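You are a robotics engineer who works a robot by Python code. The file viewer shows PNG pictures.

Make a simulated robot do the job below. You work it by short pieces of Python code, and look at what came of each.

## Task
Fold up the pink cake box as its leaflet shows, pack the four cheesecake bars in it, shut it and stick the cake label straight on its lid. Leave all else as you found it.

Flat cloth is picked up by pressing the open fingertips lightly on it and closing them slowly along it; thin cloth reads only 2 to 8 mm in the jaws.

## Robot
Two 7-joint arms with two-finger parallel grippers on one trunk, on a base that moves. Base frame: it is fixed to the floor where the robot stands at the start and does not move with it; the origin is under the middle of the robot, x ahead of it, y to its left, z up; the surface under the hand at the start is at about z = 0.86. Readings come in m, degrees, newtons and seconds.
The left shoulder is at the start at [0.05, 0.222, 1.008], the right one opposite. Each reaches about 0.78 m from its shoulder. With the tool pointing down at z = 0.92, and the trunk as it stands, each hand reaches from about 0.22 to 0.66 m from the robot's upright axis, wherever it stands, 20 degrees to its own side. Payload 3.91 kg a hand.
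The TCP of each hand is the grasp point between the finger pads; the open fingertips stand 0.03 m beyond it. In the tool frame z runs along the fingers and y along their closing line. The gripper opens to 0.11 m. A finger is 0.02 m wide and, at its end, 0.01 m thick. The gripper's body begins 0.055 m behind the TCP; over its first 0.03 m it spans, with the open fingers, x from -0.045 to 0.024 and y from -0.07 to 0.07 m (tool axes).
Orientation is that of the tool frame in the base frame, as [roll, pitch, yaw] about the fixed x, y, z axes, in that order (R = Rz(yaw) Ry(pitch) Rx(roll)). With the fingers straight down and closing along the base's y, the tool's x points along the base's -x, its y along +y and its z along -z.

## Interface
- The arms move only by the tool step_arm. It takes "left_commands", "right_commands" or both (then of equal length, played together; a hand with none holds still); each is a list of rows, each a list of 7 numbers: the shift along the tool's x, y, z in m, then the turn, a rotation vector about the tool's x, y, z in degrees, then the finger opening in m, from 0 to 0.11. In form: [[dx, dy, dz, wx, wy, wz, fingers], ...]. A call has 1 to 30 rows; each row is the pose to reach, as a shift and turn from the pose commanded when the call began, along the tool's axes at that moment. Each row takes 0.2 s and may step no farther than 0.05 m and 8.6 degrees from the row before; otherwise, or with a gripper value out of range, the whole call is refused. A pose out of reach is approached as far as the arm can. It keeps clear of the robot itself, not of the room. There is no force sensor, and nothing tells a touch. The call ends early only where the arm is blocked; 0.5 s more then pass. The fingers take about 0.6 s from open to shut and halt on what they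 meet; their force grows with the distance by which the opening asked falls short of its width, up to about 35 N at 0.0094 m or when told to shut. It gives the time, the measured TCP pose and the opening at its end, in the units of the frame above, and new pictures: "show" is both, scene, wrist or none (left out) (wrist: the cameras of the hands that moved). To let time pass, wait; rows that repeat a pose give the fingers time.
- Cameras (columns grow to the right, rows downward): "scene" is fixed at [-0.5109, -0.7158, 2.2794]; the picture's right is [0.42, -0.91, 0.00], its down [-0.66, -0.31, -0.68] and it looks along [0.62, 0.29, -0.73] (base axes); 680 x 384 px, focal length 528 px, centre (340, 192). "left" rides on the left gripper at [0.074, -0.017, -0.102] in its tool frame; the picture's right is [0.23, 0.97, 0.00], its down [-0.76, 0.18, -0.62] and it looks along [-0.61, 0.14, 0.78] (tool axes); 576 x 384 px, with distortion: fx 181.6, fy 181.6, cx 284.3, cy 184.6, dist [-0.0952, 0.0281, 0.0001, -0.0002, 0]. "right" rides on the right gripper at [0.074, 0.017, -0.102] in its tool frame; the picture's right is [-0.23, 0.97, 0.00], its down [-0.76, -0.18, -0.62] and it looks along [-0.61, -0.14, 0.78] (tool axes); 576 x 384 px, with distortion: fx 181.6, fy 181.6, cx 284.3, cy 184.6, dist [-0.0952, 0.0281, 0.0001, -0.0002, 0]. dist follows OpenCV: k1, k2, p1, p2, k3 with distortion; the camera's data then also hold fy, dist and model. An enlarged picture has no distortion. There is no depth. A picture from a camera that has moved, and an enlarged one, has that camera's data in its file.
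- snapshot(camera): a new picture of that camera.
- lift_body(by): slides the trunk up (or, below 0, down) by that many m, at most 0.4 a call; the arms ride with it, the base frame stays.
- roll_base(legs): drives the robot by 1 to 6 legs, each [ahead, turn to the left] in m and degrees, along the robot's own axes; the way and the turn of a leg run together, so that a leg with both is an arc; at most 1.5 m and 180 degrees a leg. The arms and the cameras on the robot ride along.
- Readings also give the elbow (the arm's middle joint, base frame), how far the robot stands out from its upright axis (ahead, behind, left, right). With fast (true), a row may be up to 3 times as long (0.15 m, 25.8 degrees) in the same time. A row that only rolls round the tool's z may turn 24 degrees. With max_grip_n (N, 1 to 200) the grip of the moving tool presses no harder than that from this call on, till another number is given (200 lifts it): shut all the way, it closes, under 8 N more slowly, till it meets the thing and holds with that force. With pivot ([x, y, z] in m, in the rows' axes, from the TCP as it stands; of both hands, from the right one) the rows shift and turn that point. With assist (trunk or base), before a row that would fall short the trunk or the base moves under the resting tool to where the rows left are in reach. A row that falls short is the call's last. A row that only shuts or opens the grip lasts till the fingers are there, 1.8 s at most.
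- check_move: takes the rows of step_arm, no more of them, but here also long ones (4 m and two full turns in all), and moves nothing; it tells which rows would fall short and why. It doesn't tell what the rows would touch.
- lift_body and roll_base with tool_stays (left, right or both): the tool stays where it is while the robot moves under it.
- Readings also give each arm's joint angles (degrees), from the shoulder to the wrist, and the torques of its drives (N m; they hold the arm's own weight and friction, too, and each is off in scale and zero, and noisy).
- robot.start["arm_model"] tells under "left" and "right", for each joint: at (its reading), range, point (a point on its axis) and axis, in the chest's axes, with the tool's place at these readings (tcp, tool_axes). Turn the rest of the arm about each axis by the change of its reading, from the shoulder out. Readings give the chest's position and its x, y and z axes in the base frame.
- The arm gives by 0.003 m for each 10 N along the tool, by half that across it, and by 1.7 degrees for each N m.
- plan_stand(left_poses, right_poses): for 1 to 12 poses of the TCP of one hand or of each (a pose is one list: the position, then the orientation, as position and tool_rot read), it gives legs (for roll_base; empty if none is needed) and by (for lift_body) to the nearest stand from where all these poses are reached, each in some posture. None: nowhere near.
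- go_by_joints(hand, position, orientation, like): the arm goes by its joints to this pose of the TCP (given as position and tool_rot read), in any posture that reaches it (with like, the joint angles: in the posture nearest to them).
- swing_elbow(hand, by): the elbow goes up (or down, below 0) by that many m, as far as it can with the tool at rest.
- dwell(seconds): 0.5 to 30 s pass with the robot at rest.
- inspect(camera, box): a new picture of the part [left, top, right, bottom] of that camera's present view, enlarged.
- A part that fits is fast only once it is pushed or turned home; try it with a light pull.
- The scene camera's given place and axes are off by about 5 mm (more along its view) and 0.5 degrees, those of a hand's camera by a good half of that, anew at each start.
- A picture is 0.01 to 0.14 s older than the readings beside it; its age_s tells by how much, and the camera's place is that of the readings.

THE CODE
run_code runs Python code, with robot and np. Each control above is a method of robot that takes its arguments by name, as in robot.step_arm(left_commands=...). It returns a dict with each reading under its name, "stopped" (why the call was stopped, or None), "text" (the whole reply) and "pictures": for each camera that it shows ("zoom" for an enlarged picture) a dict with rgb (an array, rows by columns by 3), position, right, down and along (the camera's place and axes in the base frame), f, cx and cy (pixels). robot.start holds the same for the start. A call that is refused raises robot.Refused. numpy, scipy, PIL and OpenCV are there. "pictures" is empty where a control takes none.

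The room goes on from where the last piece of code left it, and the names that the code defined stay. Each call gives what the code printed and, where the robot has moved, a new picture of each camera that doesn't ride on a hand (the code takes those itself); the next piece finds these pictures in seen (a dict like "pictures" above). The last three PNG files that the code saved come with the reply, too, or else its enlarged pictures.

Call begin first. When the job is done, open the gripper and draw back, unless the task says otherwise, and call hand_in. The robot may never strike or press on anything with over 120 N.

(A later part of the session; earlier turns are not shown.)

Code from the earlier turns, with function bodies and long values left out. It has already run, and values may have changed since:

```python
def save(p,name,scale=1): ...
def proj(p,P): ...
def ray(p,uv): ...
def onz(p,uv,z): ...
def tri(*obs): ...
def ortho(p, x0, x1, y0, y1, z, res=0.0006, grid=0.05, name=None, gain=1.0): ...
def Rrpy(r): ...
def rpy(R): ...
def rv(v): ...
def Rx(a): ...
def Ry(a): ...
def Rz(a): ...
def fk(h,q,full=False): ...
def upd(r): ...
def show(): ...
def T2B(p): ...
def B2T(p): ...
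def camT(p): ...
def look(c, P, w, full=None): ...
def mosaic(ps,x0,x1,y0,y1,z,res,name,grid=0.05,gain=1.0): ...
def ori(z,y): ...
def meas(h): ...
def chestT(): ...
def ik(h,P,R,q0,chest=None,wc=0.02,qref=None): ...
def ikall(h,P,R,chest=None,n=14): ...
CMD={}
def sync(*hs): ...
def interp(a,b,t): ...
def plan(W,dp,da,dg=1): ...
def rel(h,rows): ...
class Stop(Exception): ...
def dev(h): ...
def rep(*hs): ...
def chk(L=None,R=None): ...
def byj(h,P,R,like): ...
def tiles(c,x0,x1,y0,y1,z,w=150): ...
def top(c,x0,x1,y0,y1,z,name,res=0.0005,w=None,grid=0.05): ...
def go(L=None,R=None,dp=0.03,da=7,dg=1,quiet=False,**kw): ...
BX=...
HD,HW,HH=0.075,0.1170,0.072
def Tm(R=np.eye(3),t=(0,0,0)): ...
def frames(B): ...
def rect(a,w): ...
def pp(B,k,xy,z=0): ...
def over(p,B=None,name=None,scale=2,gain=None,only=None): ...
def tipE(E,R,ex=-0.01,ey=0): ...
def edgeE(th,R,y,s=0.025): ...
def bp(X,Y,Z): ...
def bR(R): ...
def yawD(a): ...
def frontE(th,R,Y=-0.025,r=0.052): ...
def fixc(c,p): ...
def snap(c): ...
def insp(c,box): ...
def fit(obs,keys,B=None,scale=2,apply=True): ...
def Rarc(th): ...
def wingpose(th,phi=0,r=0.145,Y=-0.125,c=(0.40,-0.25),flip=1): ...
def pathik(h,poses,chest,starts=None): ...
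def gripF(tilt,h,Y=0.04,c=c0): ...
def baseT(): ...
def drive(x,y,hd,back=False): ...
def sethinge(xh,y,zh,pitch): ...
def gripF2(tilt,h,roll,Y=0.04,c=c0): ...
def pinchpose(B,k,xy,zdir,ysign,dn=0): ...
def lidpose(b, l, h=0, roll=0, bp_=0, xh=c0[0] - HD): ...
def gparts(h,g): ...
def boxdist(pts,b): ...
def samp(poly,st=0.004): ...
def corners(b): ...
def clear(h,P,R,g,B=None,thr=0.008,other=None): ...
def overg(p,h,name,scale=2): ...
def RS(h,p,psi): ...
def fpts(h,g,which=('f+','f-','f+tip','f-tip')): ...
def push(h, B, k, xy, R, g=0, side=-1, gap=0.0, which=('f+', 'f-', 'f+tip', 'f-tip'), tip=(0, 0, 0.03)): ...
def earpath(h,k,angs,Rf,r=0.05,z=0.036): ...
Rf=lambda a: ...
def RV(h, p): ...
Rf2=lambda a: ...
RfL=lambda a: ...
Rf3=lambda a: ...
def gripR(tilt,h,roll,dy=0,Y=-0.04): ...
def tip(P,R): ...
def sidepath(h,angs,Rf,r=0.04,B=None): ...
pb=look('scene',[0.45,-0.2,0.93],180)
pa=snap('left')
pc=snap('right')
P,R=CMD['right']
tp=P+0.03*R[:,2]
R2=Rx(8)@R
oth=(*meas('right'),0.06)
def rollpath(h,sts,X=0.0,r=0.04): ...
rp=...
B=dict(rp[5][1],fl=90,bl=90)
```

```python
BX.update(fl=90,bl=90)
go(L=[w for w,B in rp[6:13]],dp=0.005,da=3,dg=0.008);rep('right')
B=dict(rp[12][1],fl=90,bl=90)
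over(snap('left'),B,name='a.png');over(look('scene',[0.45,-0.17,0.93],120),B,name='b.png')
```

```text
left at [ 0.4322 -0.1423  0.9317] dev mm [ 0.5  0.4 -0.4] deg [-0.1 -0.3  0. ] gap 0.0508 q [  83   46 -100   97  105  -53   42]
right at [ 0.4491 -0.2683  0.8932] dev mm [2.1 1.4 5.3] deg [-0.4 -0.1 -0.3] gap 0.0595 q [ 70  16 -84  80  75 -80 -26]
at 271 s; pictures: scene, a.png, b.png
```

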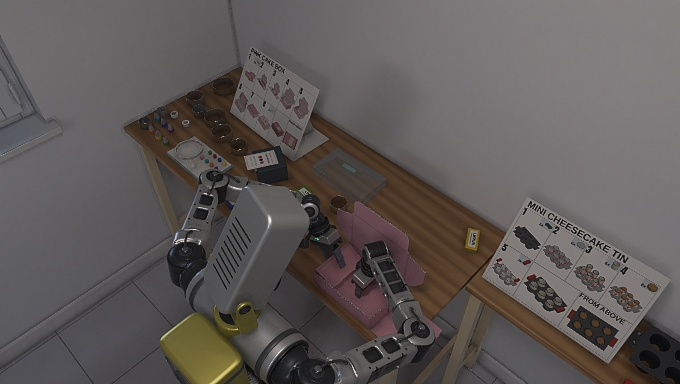

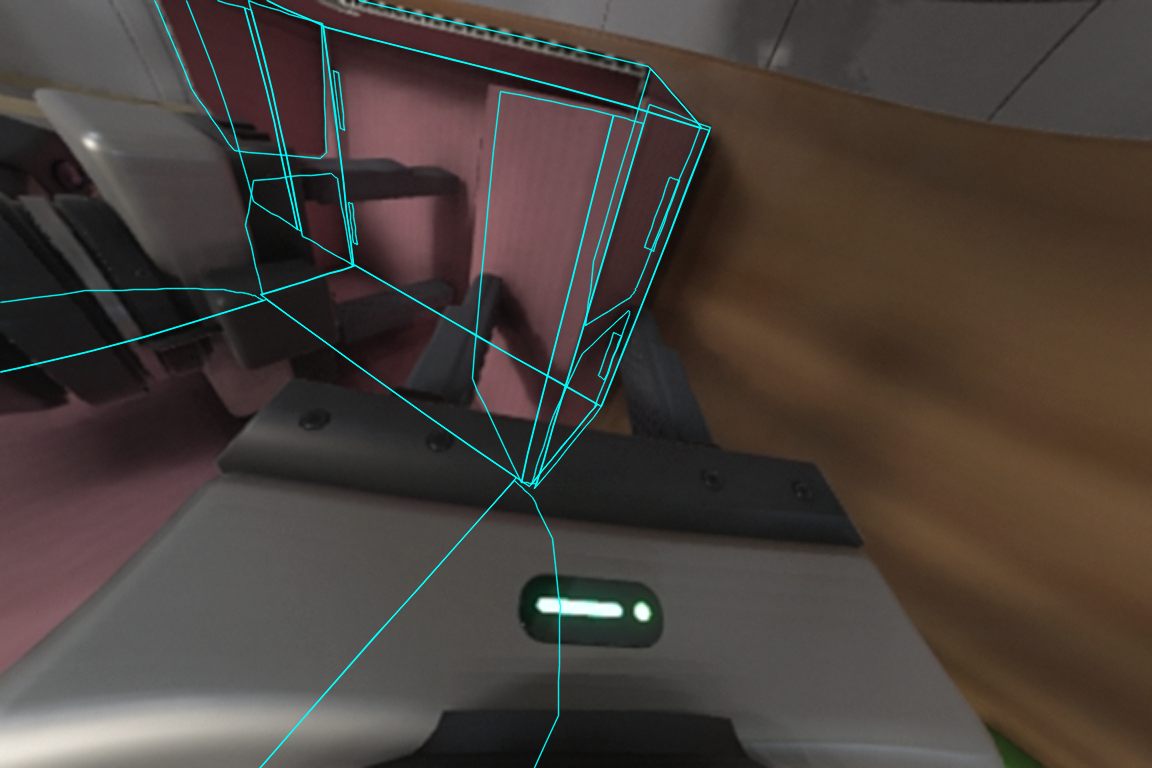

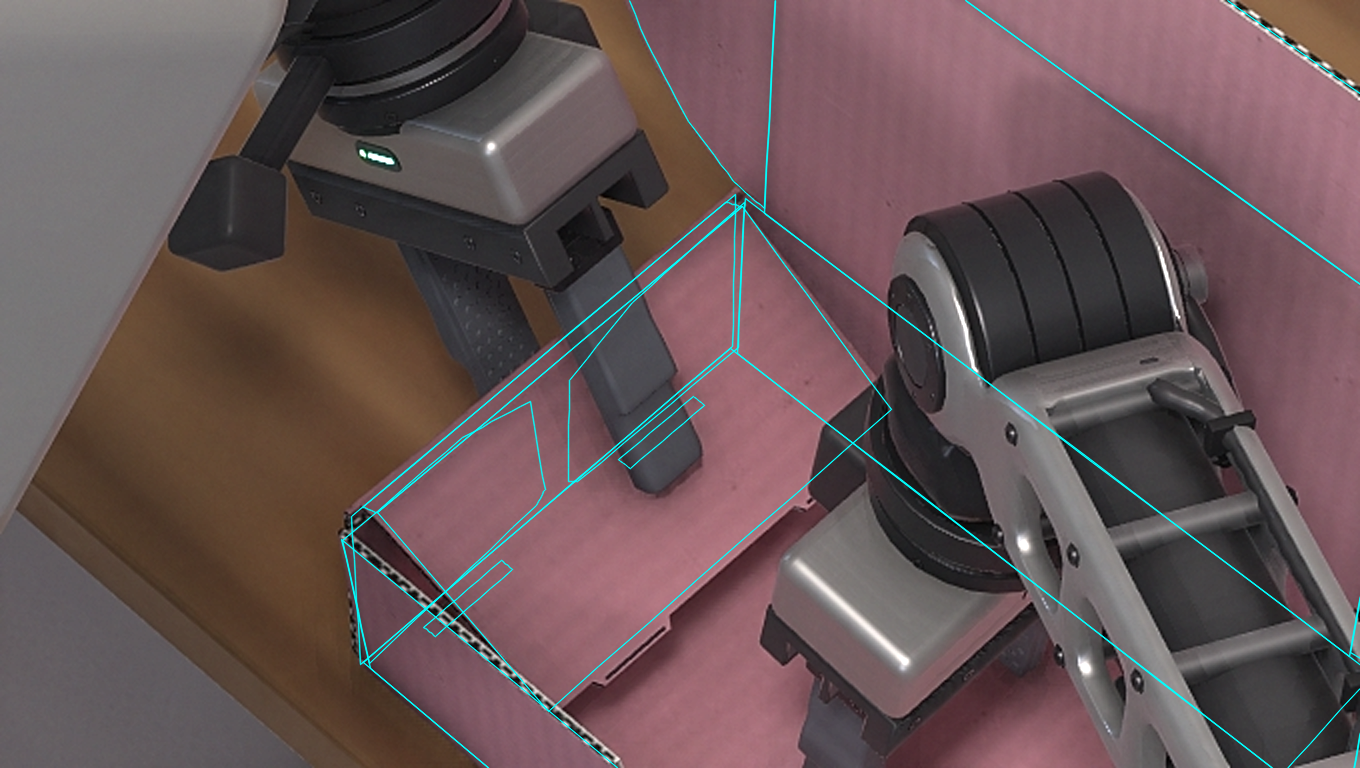

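```python
go(L=[w for w,B in rp[13:]],dp=0.005,da=3,dg=0.004)
go(L=[(None,None,0.0)]*3);rep('right')
B=dict(rp[-1][1],fl=90,bl=90)
over(snap('left'),B,name='a.png');pb=look('scene',[0.43,-0.15,0.88],80);save(pb,'b.png',2)
```

```text
left at [ 0.4334 -0.1451  0.9256] dev mm [ 1.7 -3.8  1.6] deg [-1.5 -0.2 -0.2] gap 0.0207 q [  94   30 -111   95   92  -70   63]
left at [ 0.4335 -0.1449  0.9256] dev mm [ 1.8 -3.6  1.6] deg [-1.5 -0.2 -0.2] gap 0.0204 q [  94   30 -111   95   92  -70   63]
right at [ 0.4491 -0.2683  0.8933] dev mm [2.1 1.4 5.4] deg [-0.  -0.1 -0.3] gap 0.0595 q [ 70  16 -84  80  75 -80 -26]
at 274 s; pictures: scene, a.png, b.png
```

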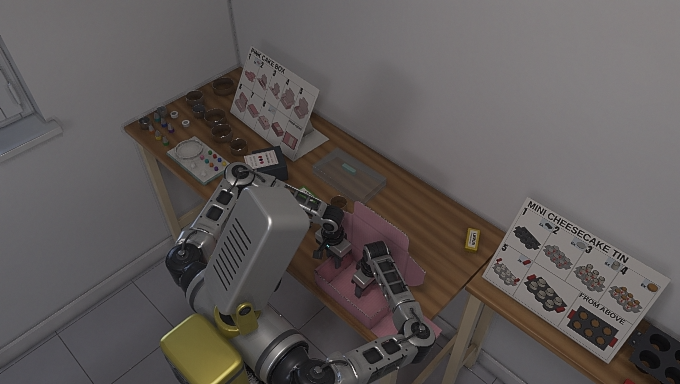

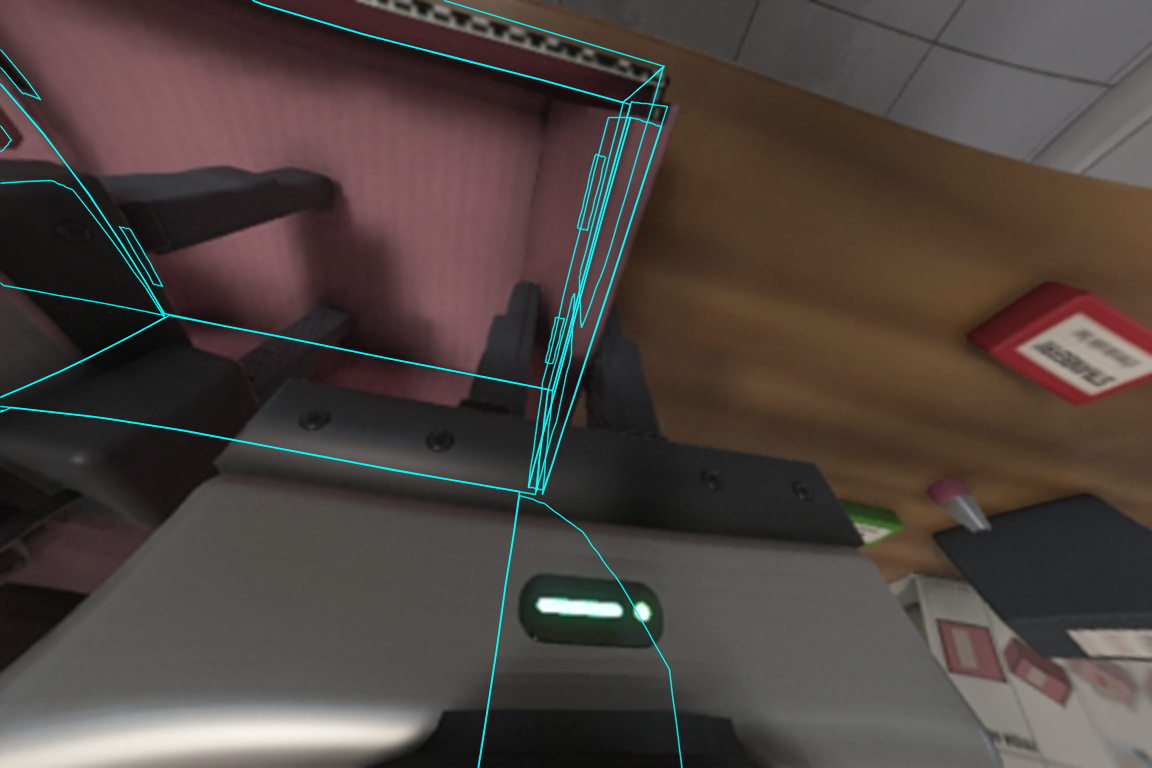

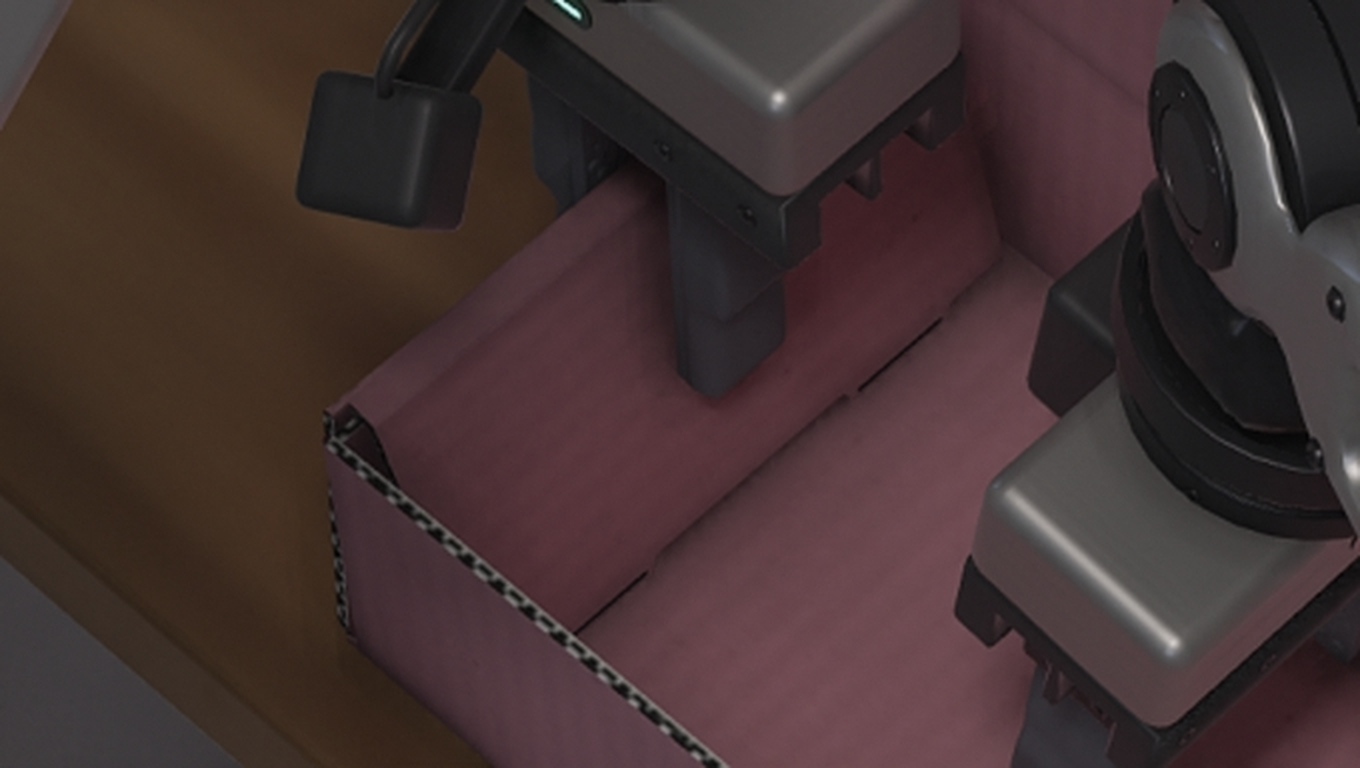

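```python
pa=look('left',bp(-0.072,0.113,0.055),110);over(pa,B,name='a.png',gain=1.6)
pb=look('scene',bp(-0.06,0.11,0.05),40);over(pb,B,name='b.png',gain=2.2,only=[])
pc=look('left',bp(-0.03,0.095,0.01),130);over(pc,B,name='c.png',gain=1.6,only=['base'])
```

```text
at 274 s; pictures: a.png, b.png, c.png
```

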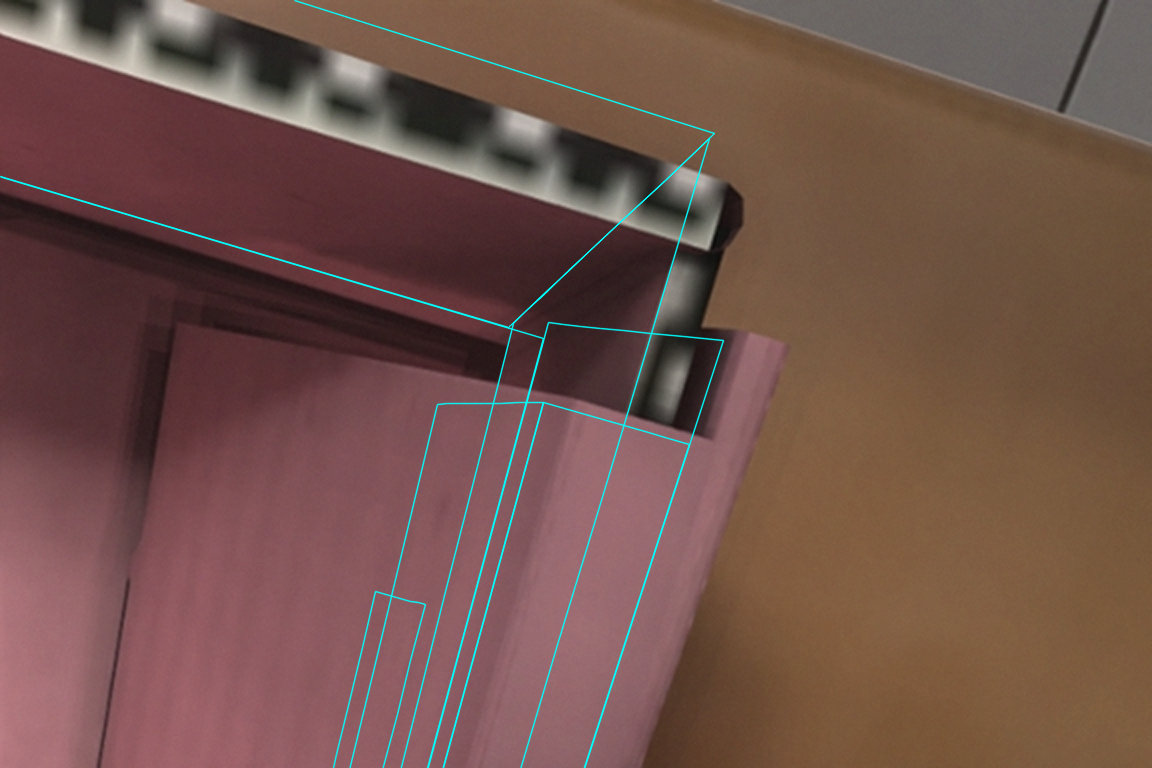

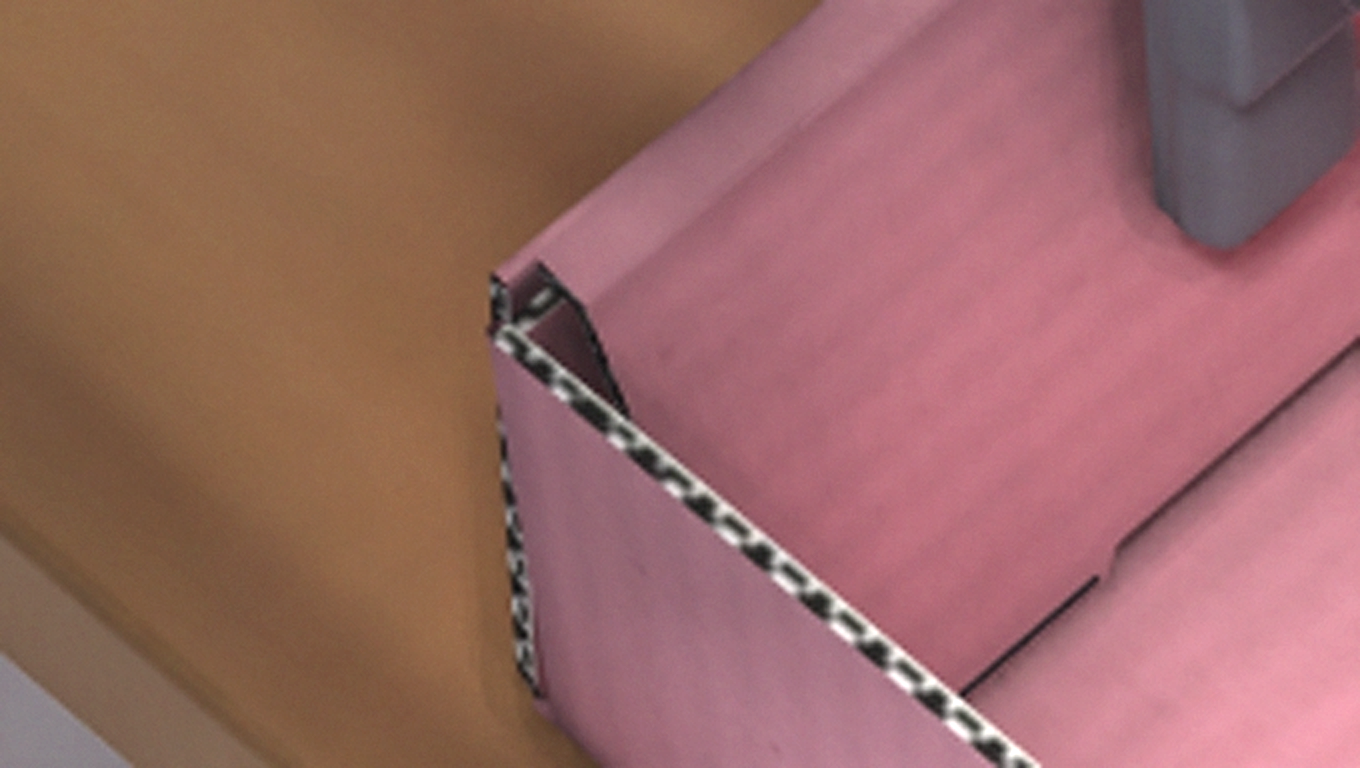

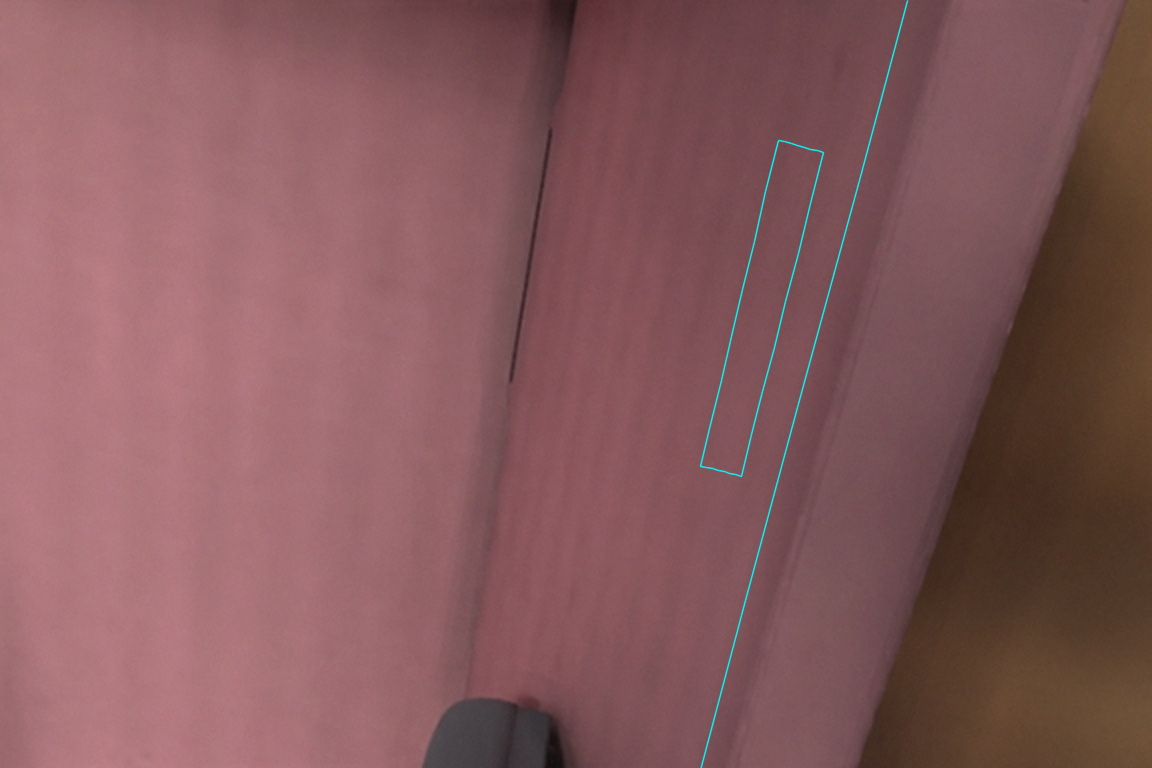

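```python
def vpose(h,p,u_o,z_o,g,X=0):
    # outer fingertip's pad edge at (u_o inward of the side crease, z_o), jaws g apart
    s=1 if h=='left' else -1;R=bR(RV(h,p));e=bp(X,s*(HW-u_o),z_o)
    return e-R@[0,s*g/2,0.03],R
print(vpose('left',90,-0.0025,0.034,0.0112)[0],CMD['left'][0])
for p in(87,84,81):
    P,R=vpose('left',p,-0.0025,0.035,0.015)
    go(L=[(P,R,0),(P,R,0)],da=1.5)
rep('right')
save(snap('left'),'a.png',2)
```

```text
[ 0.4317 -0.1413  0.924 ] [ 0.4317 -0.1413  0.924 ]
left at [ 0.4321 -0.142   0.9286] dev mm [ 0.4 -0.4  3.2] deg [-0.1 -0.2 -0.2] gap 0.0176 q [  93   32 -110   96   93  -69   62]
left at [ 0.432  -0.1377  0.9273] dev mm [0.3 2.3 1.7] deg [ 0.1 -0.1 -0. ] gap 0.0129 q [  92   34 -110   96   93  -66   61]
left at [ 0.4314 -0.1385  0.9278] dev mm [-0.3 -0.1  2. ] deg [ 2.  -0.2 -0. ] gap 0.0128 q [  92   34 -109   96   93  -66   60]
right at [ 0.4491 -0.2683  0.8933] dev mm [2.1 1.4 5.4] deg [-0.  -0.1 -0.3] gap 0.0595 q [ 70  16 -84  80  75 -80 -27]
at 277 s; pictures: scene, a.png
```

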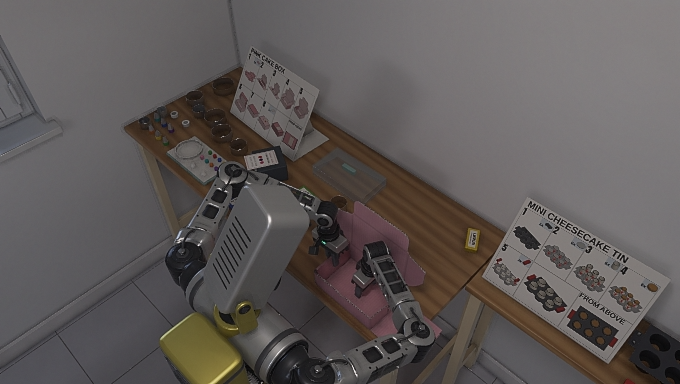

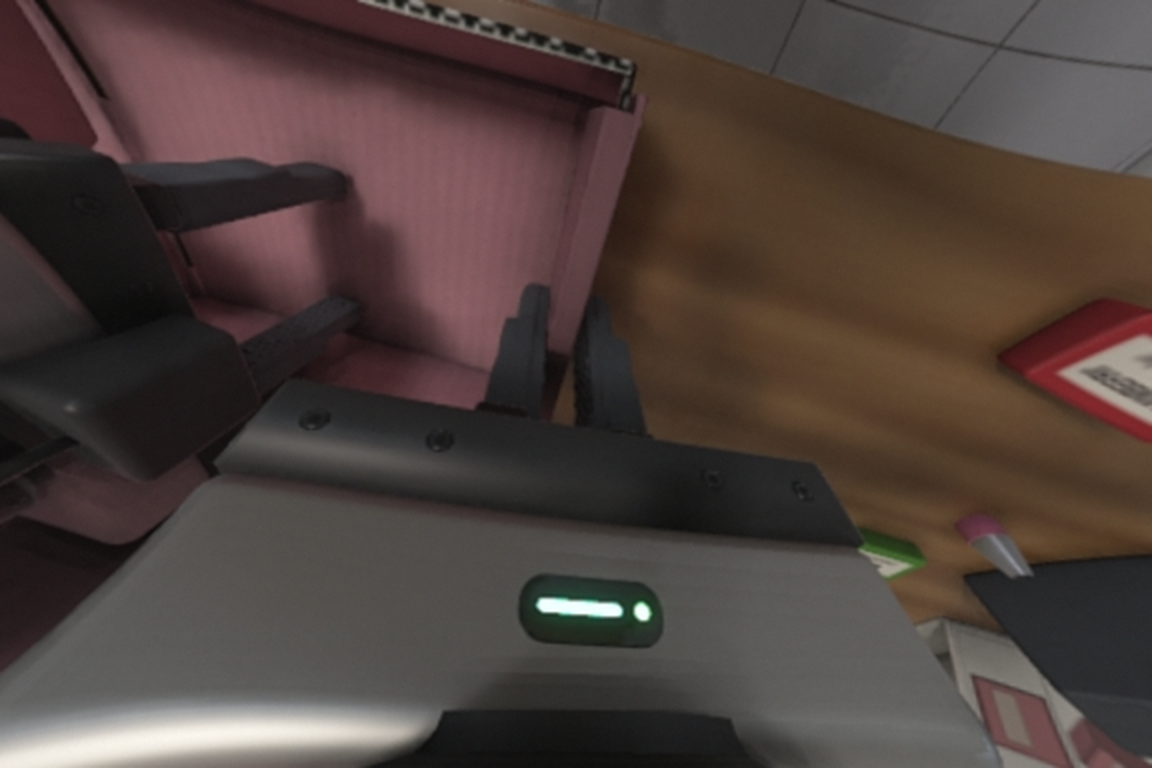

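```python
for p in(85,88,90):
    P,R=vpose('left',p,-0.003,0.037,0.011)
    go(L=[(P,R,0),(P,R,0)],da=1.5)
rep('right')
save(snap('left'),'a.png',2);pb=look('scene',[0.43,-0.15,0.88],80);over(pb,name='b.png',only=['base'])
```

```text
left at [ 0.4311 -0.1382  0.9293] dev mm [-0.6 -0.1  1.9] deg [-0.2 -0.3 -0.1] gap 0.012 q [  92   33 -110   96   93  -67   61]
left at [ 0.4323 -0.1393  0.9277] dev mm [0.6 0.3 0.5] deg [-0.7 -0.2 -0.2] gap 0.0119 q [  93   32 -110   95   92  -69   62]
left at [ 0.4322 -0.1398  0.9283] dev mm [0.5 0.9 1.3] deg [-0.9 -0.3 -0.2] gap 0.0115 q [  93   30 -111   95   92  -70   64]
right at [ 0.4491 -0.2683  0.8933] dev mm [2.1 1.4 5.4] deg [-0.1 -0.1 -0.3] gap 0.0595 q [ 70  16 -84  80  74 -80 -27]
at 280 s; pictures: scene, a.png, b.png
```

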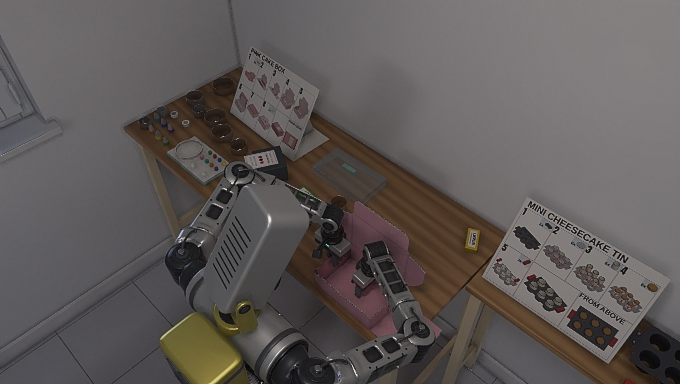

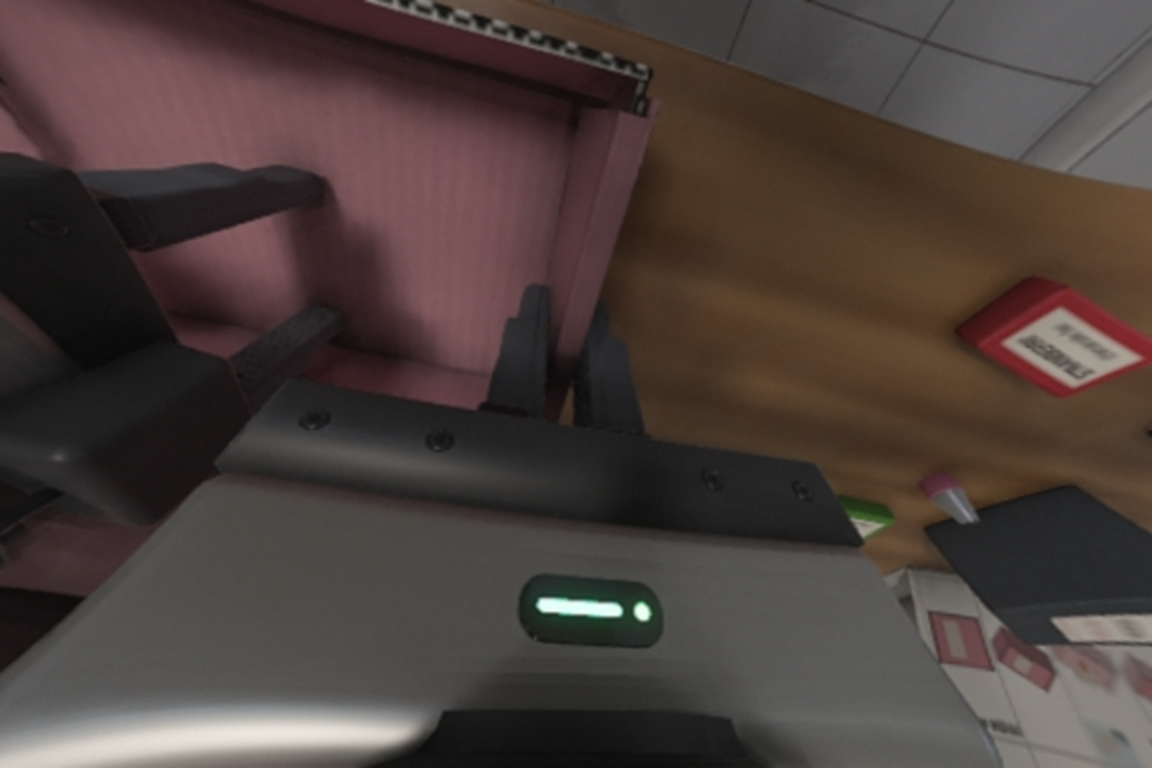

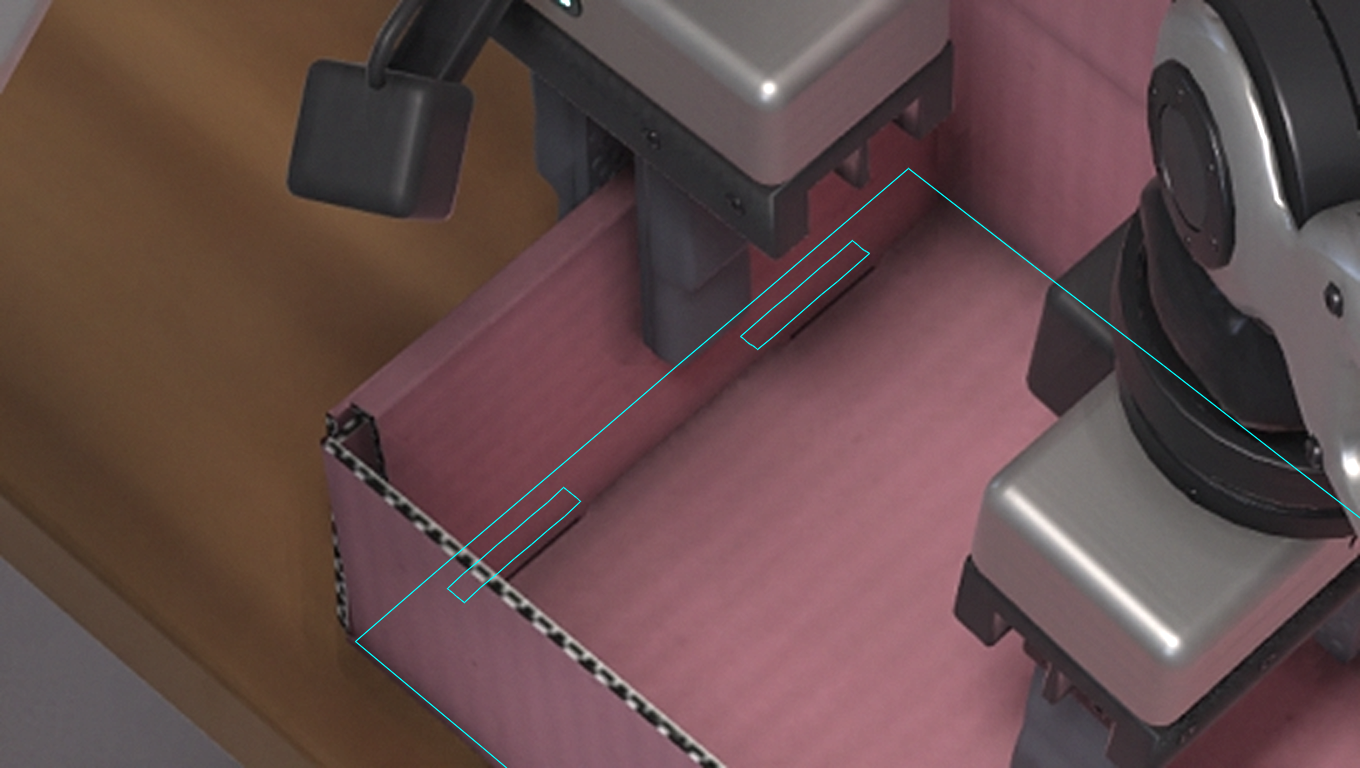

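```python
P,R=vpose('left',92,-0.004,0.036,0.021);go(L=[(P,R,0.021)],dg=0.005)
P,R=vpose('left',93,-0.004,0.012,0.021);go(L=[(P,R,0.021)],dp=0.006)
P,R=vpose('left',93,-0.003,0.012,0.012);go(L=[(P,R,0.0),(P,R,0.0)],dg=0.005)
for p,z in((90,0.014),(88,0.015)):
    P,R=vpose('left',p,-0.003,z,0.011)
    go(L=[(P,R,0),(P,R,0)],da=1.5)
rep('right')
save(snap('left'),'a.png',2);pb=look('scene',[0.43,-0.15,0.88],80);over(pb,name='b.png',only=['base'])
```

```text
left at [ 0.4328 -0.1447  0.9246] dev mm [ 1.1  1.1 -1. ] deg [-0.2  0.1 -0. ] gap 0.0209 q [  93   28 -111   94   91  -72   65]
left at [ 0.433  -0.1445  0.9039] dev mm [1.3 1.8 2.5] deg [-0.7 -0.4  0. ] gap 0.0224 q [  91   26 -113   92   88  -69   66]
left at [ 0.4322 -0.1414  0.9018] dev mm [0.5 1.4 0.2] deg [-2.  -0.2  0. ] gap 0.0086 q [  90   28 -112   92   89  -68   65]
left at [ 0.4321 -0.141   0.9018] dev mm [ 0.4 -0.3 -2.2] deg [-0.  -0.2  0.1] gap 0.0088 q [  90   29 -112   93   89  -68   64]
left at [ 0.4325 -0.14    0.9017] dev mm [ 0.8 -0.4 -3.5] deg [ 1.6 -0.2  0.1] gap 0.0088 q [  90   29 -112   93   89  -68   64]
right at [ 0.4482 -0.2693  0.8928] dev mm [1.2 0.3 4.9] deg [ 0.   0.  -0.3] gap 0.0595 q [ 70  16 -84  80  74 -79 -27]
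at 286 s; pictures: scene, a.png, b.png
```

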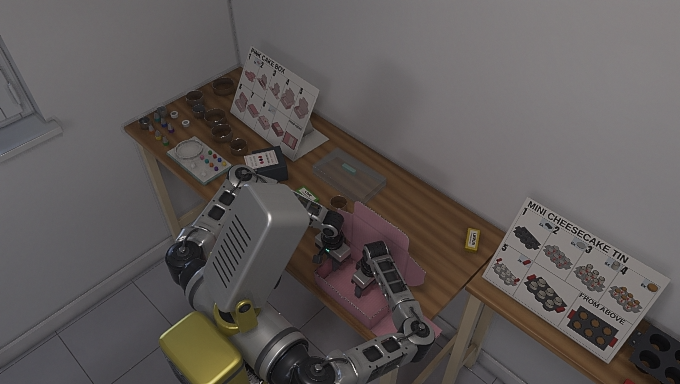

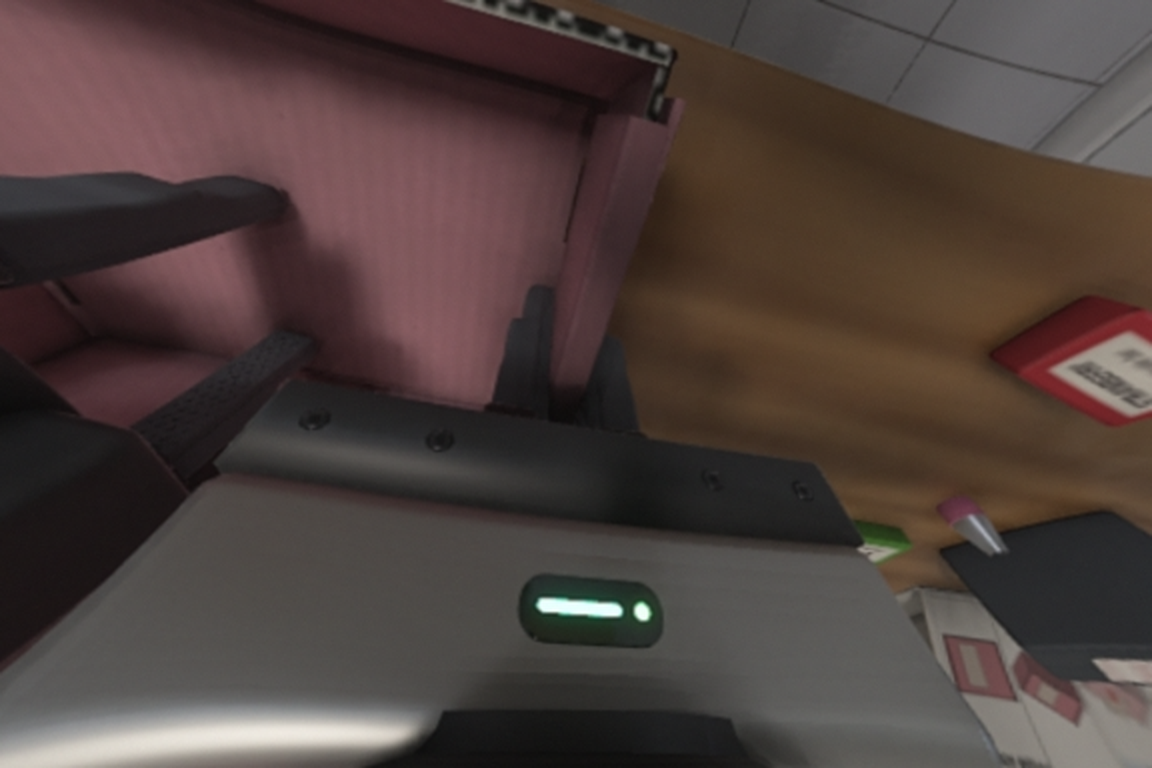

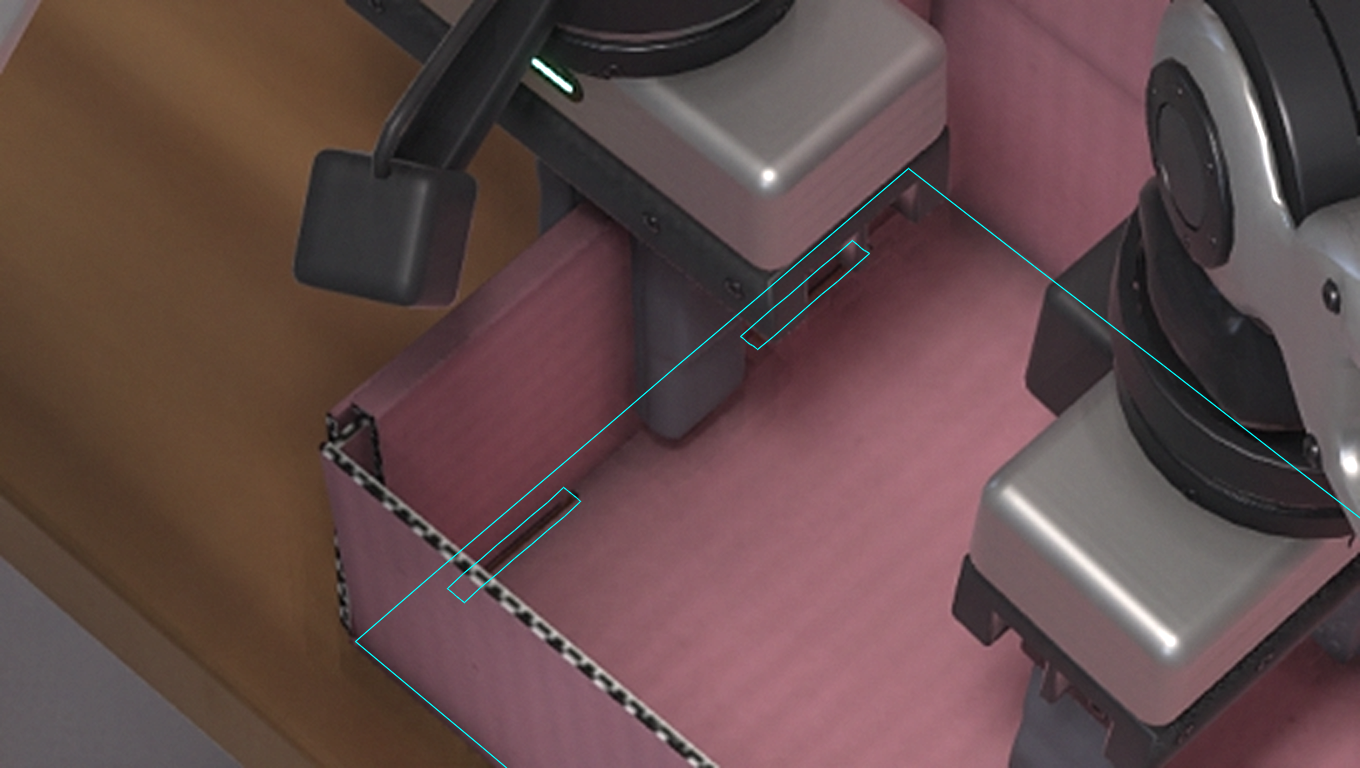

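```python
P,R=vpose('left',90,-0.0025,0.012,0.009);go(L=[(P,R,0.0)])
go(L=[(None,None,0.04)],dg=0.006)
go(L=[(P+[0,0,0.08],),(P+[-0.02,0.01,0.10],)],dp=0.015)
BX.update(sl=90,tl=90,il=90,f=85)
over(snap('left'),name='a.png');pb=look('scene',[0.43,-0.15,0.88],80);over(pb,name='b.png',only=[])
over(look('left',bp(0,0.11,0.0),160),name='c.png',only=[],gain=1.6)
```

```text
left at [ 0.4324 -0.1399  0.9017] dev mm [ 0.7  0.3 -0.3] deg [-0.  -0.2 -0.1] gap 0.0088 q [  90   29 -112   93   89  -68   64]
left at [ 0.4325 -0.1379  0.9007] dev mm [ 0.8  2.3 -1.3] deg [-0.4 -0.1 -0.1] gap 0.0397 q [  90   29 -112   93   89  -68   64]
left at [ 0.4118 -0.1287  1.0004] dev mm [ 0.1  1.5 -1.6] deg [-0.1  0.   0. ] gap 0.0397 q [ 100   35 -107  103   96  -78   66]
at 290 s; pictures: scene, a.png, b.png, c.png
```

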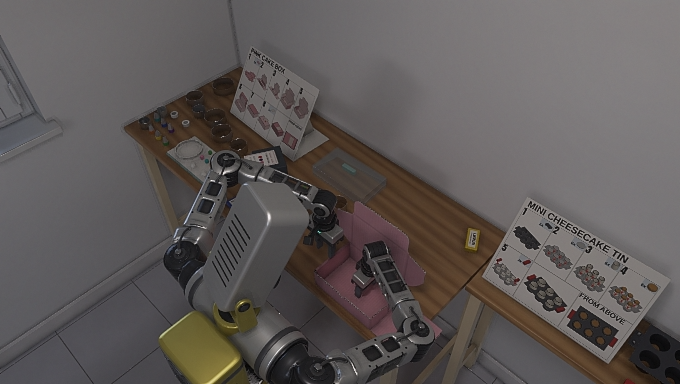

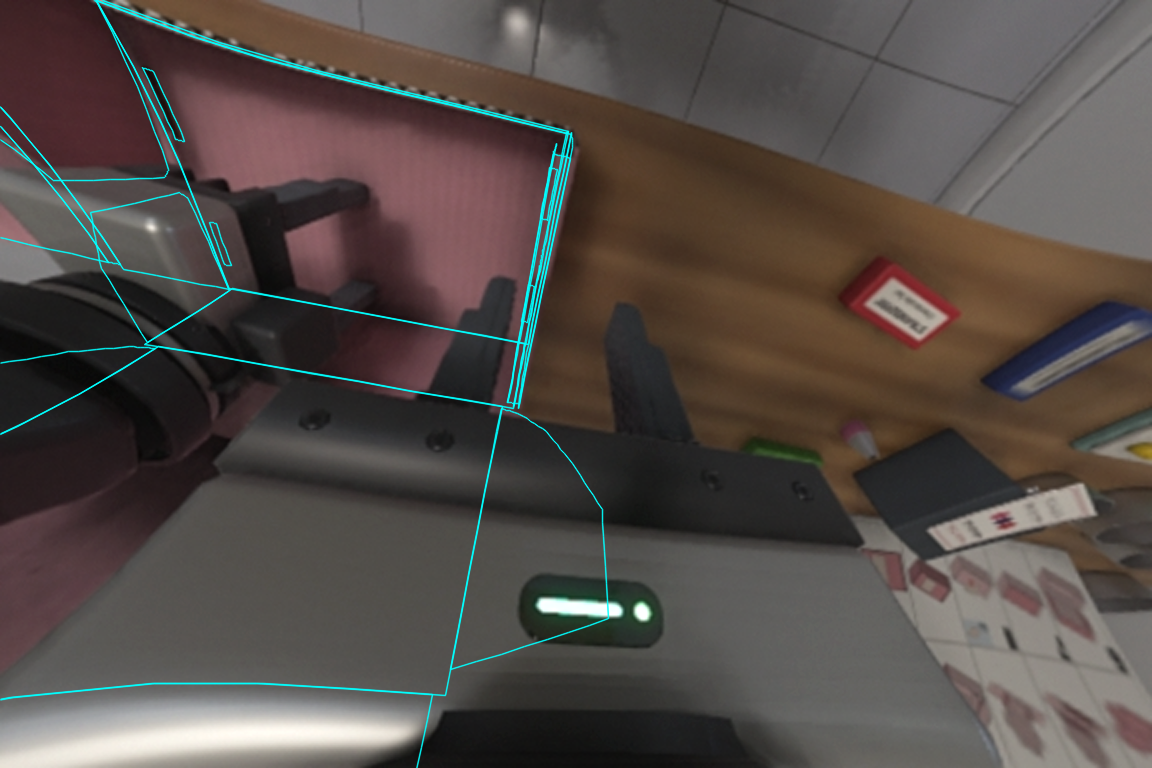

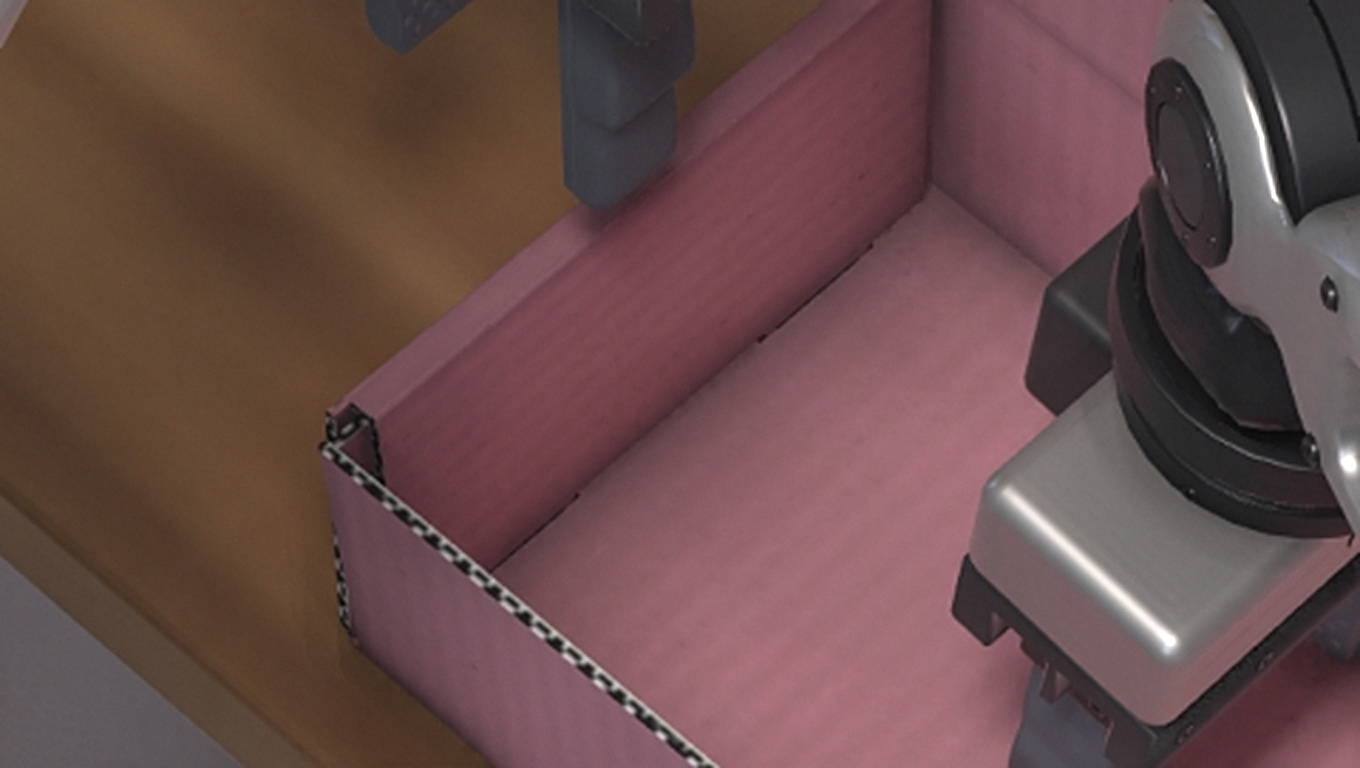

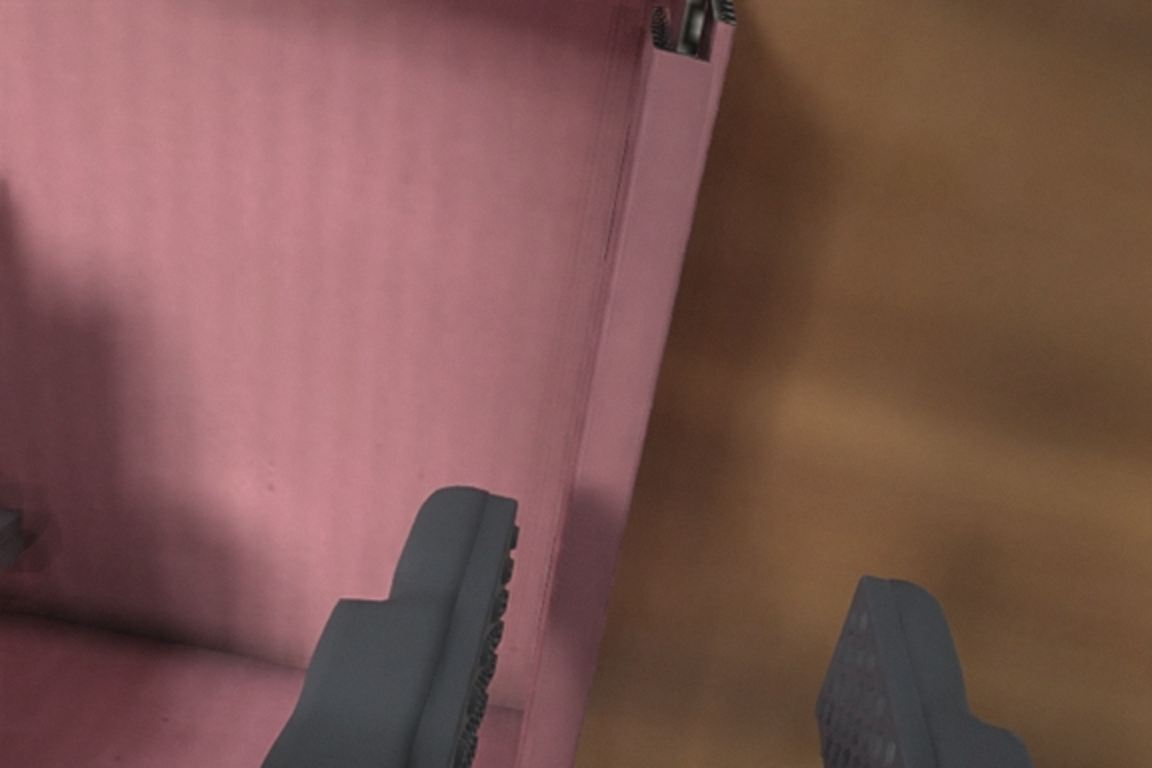

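```python
go(L=[([0.36,-0.05,1.03],)],quiet=True)
P=CMD['right'][0]
go(R=[(P+[0,0,0.012],),(P+[-0.025,0,0.015],),(P+[-0.03,0,0.11],)],dp=0.012,quiet=True)
go(R=[([0.37,-0.42,1.02],),([0.42,-0.54,0.99],RV('right',45),0.0)])
RH=Rx(-8)@yawD(90)
go(L=[([0.37,-0.14,1.02],RH,0.06),(tip(bp(-0.005,0.008,0.10),RH),)],quiet=True)
pa=snap('left');pb=look('scene',[0.45,-0.33,0.92],160);pc=snap('right')
over(pa,name='a.png');over(pb,name='b.png');over(pc,name='c.png')
```

```text
right at [ 0.4207 -0.5387  0.9879] dev mm [ 0.7  1.3 -2.1] deg [-0.2  0.1 -0.3] gap 0.0 q [ 58  68 -64  90 122 -73  12]
at 304 s; pictures: scene, a.png, b.png, c.png
```

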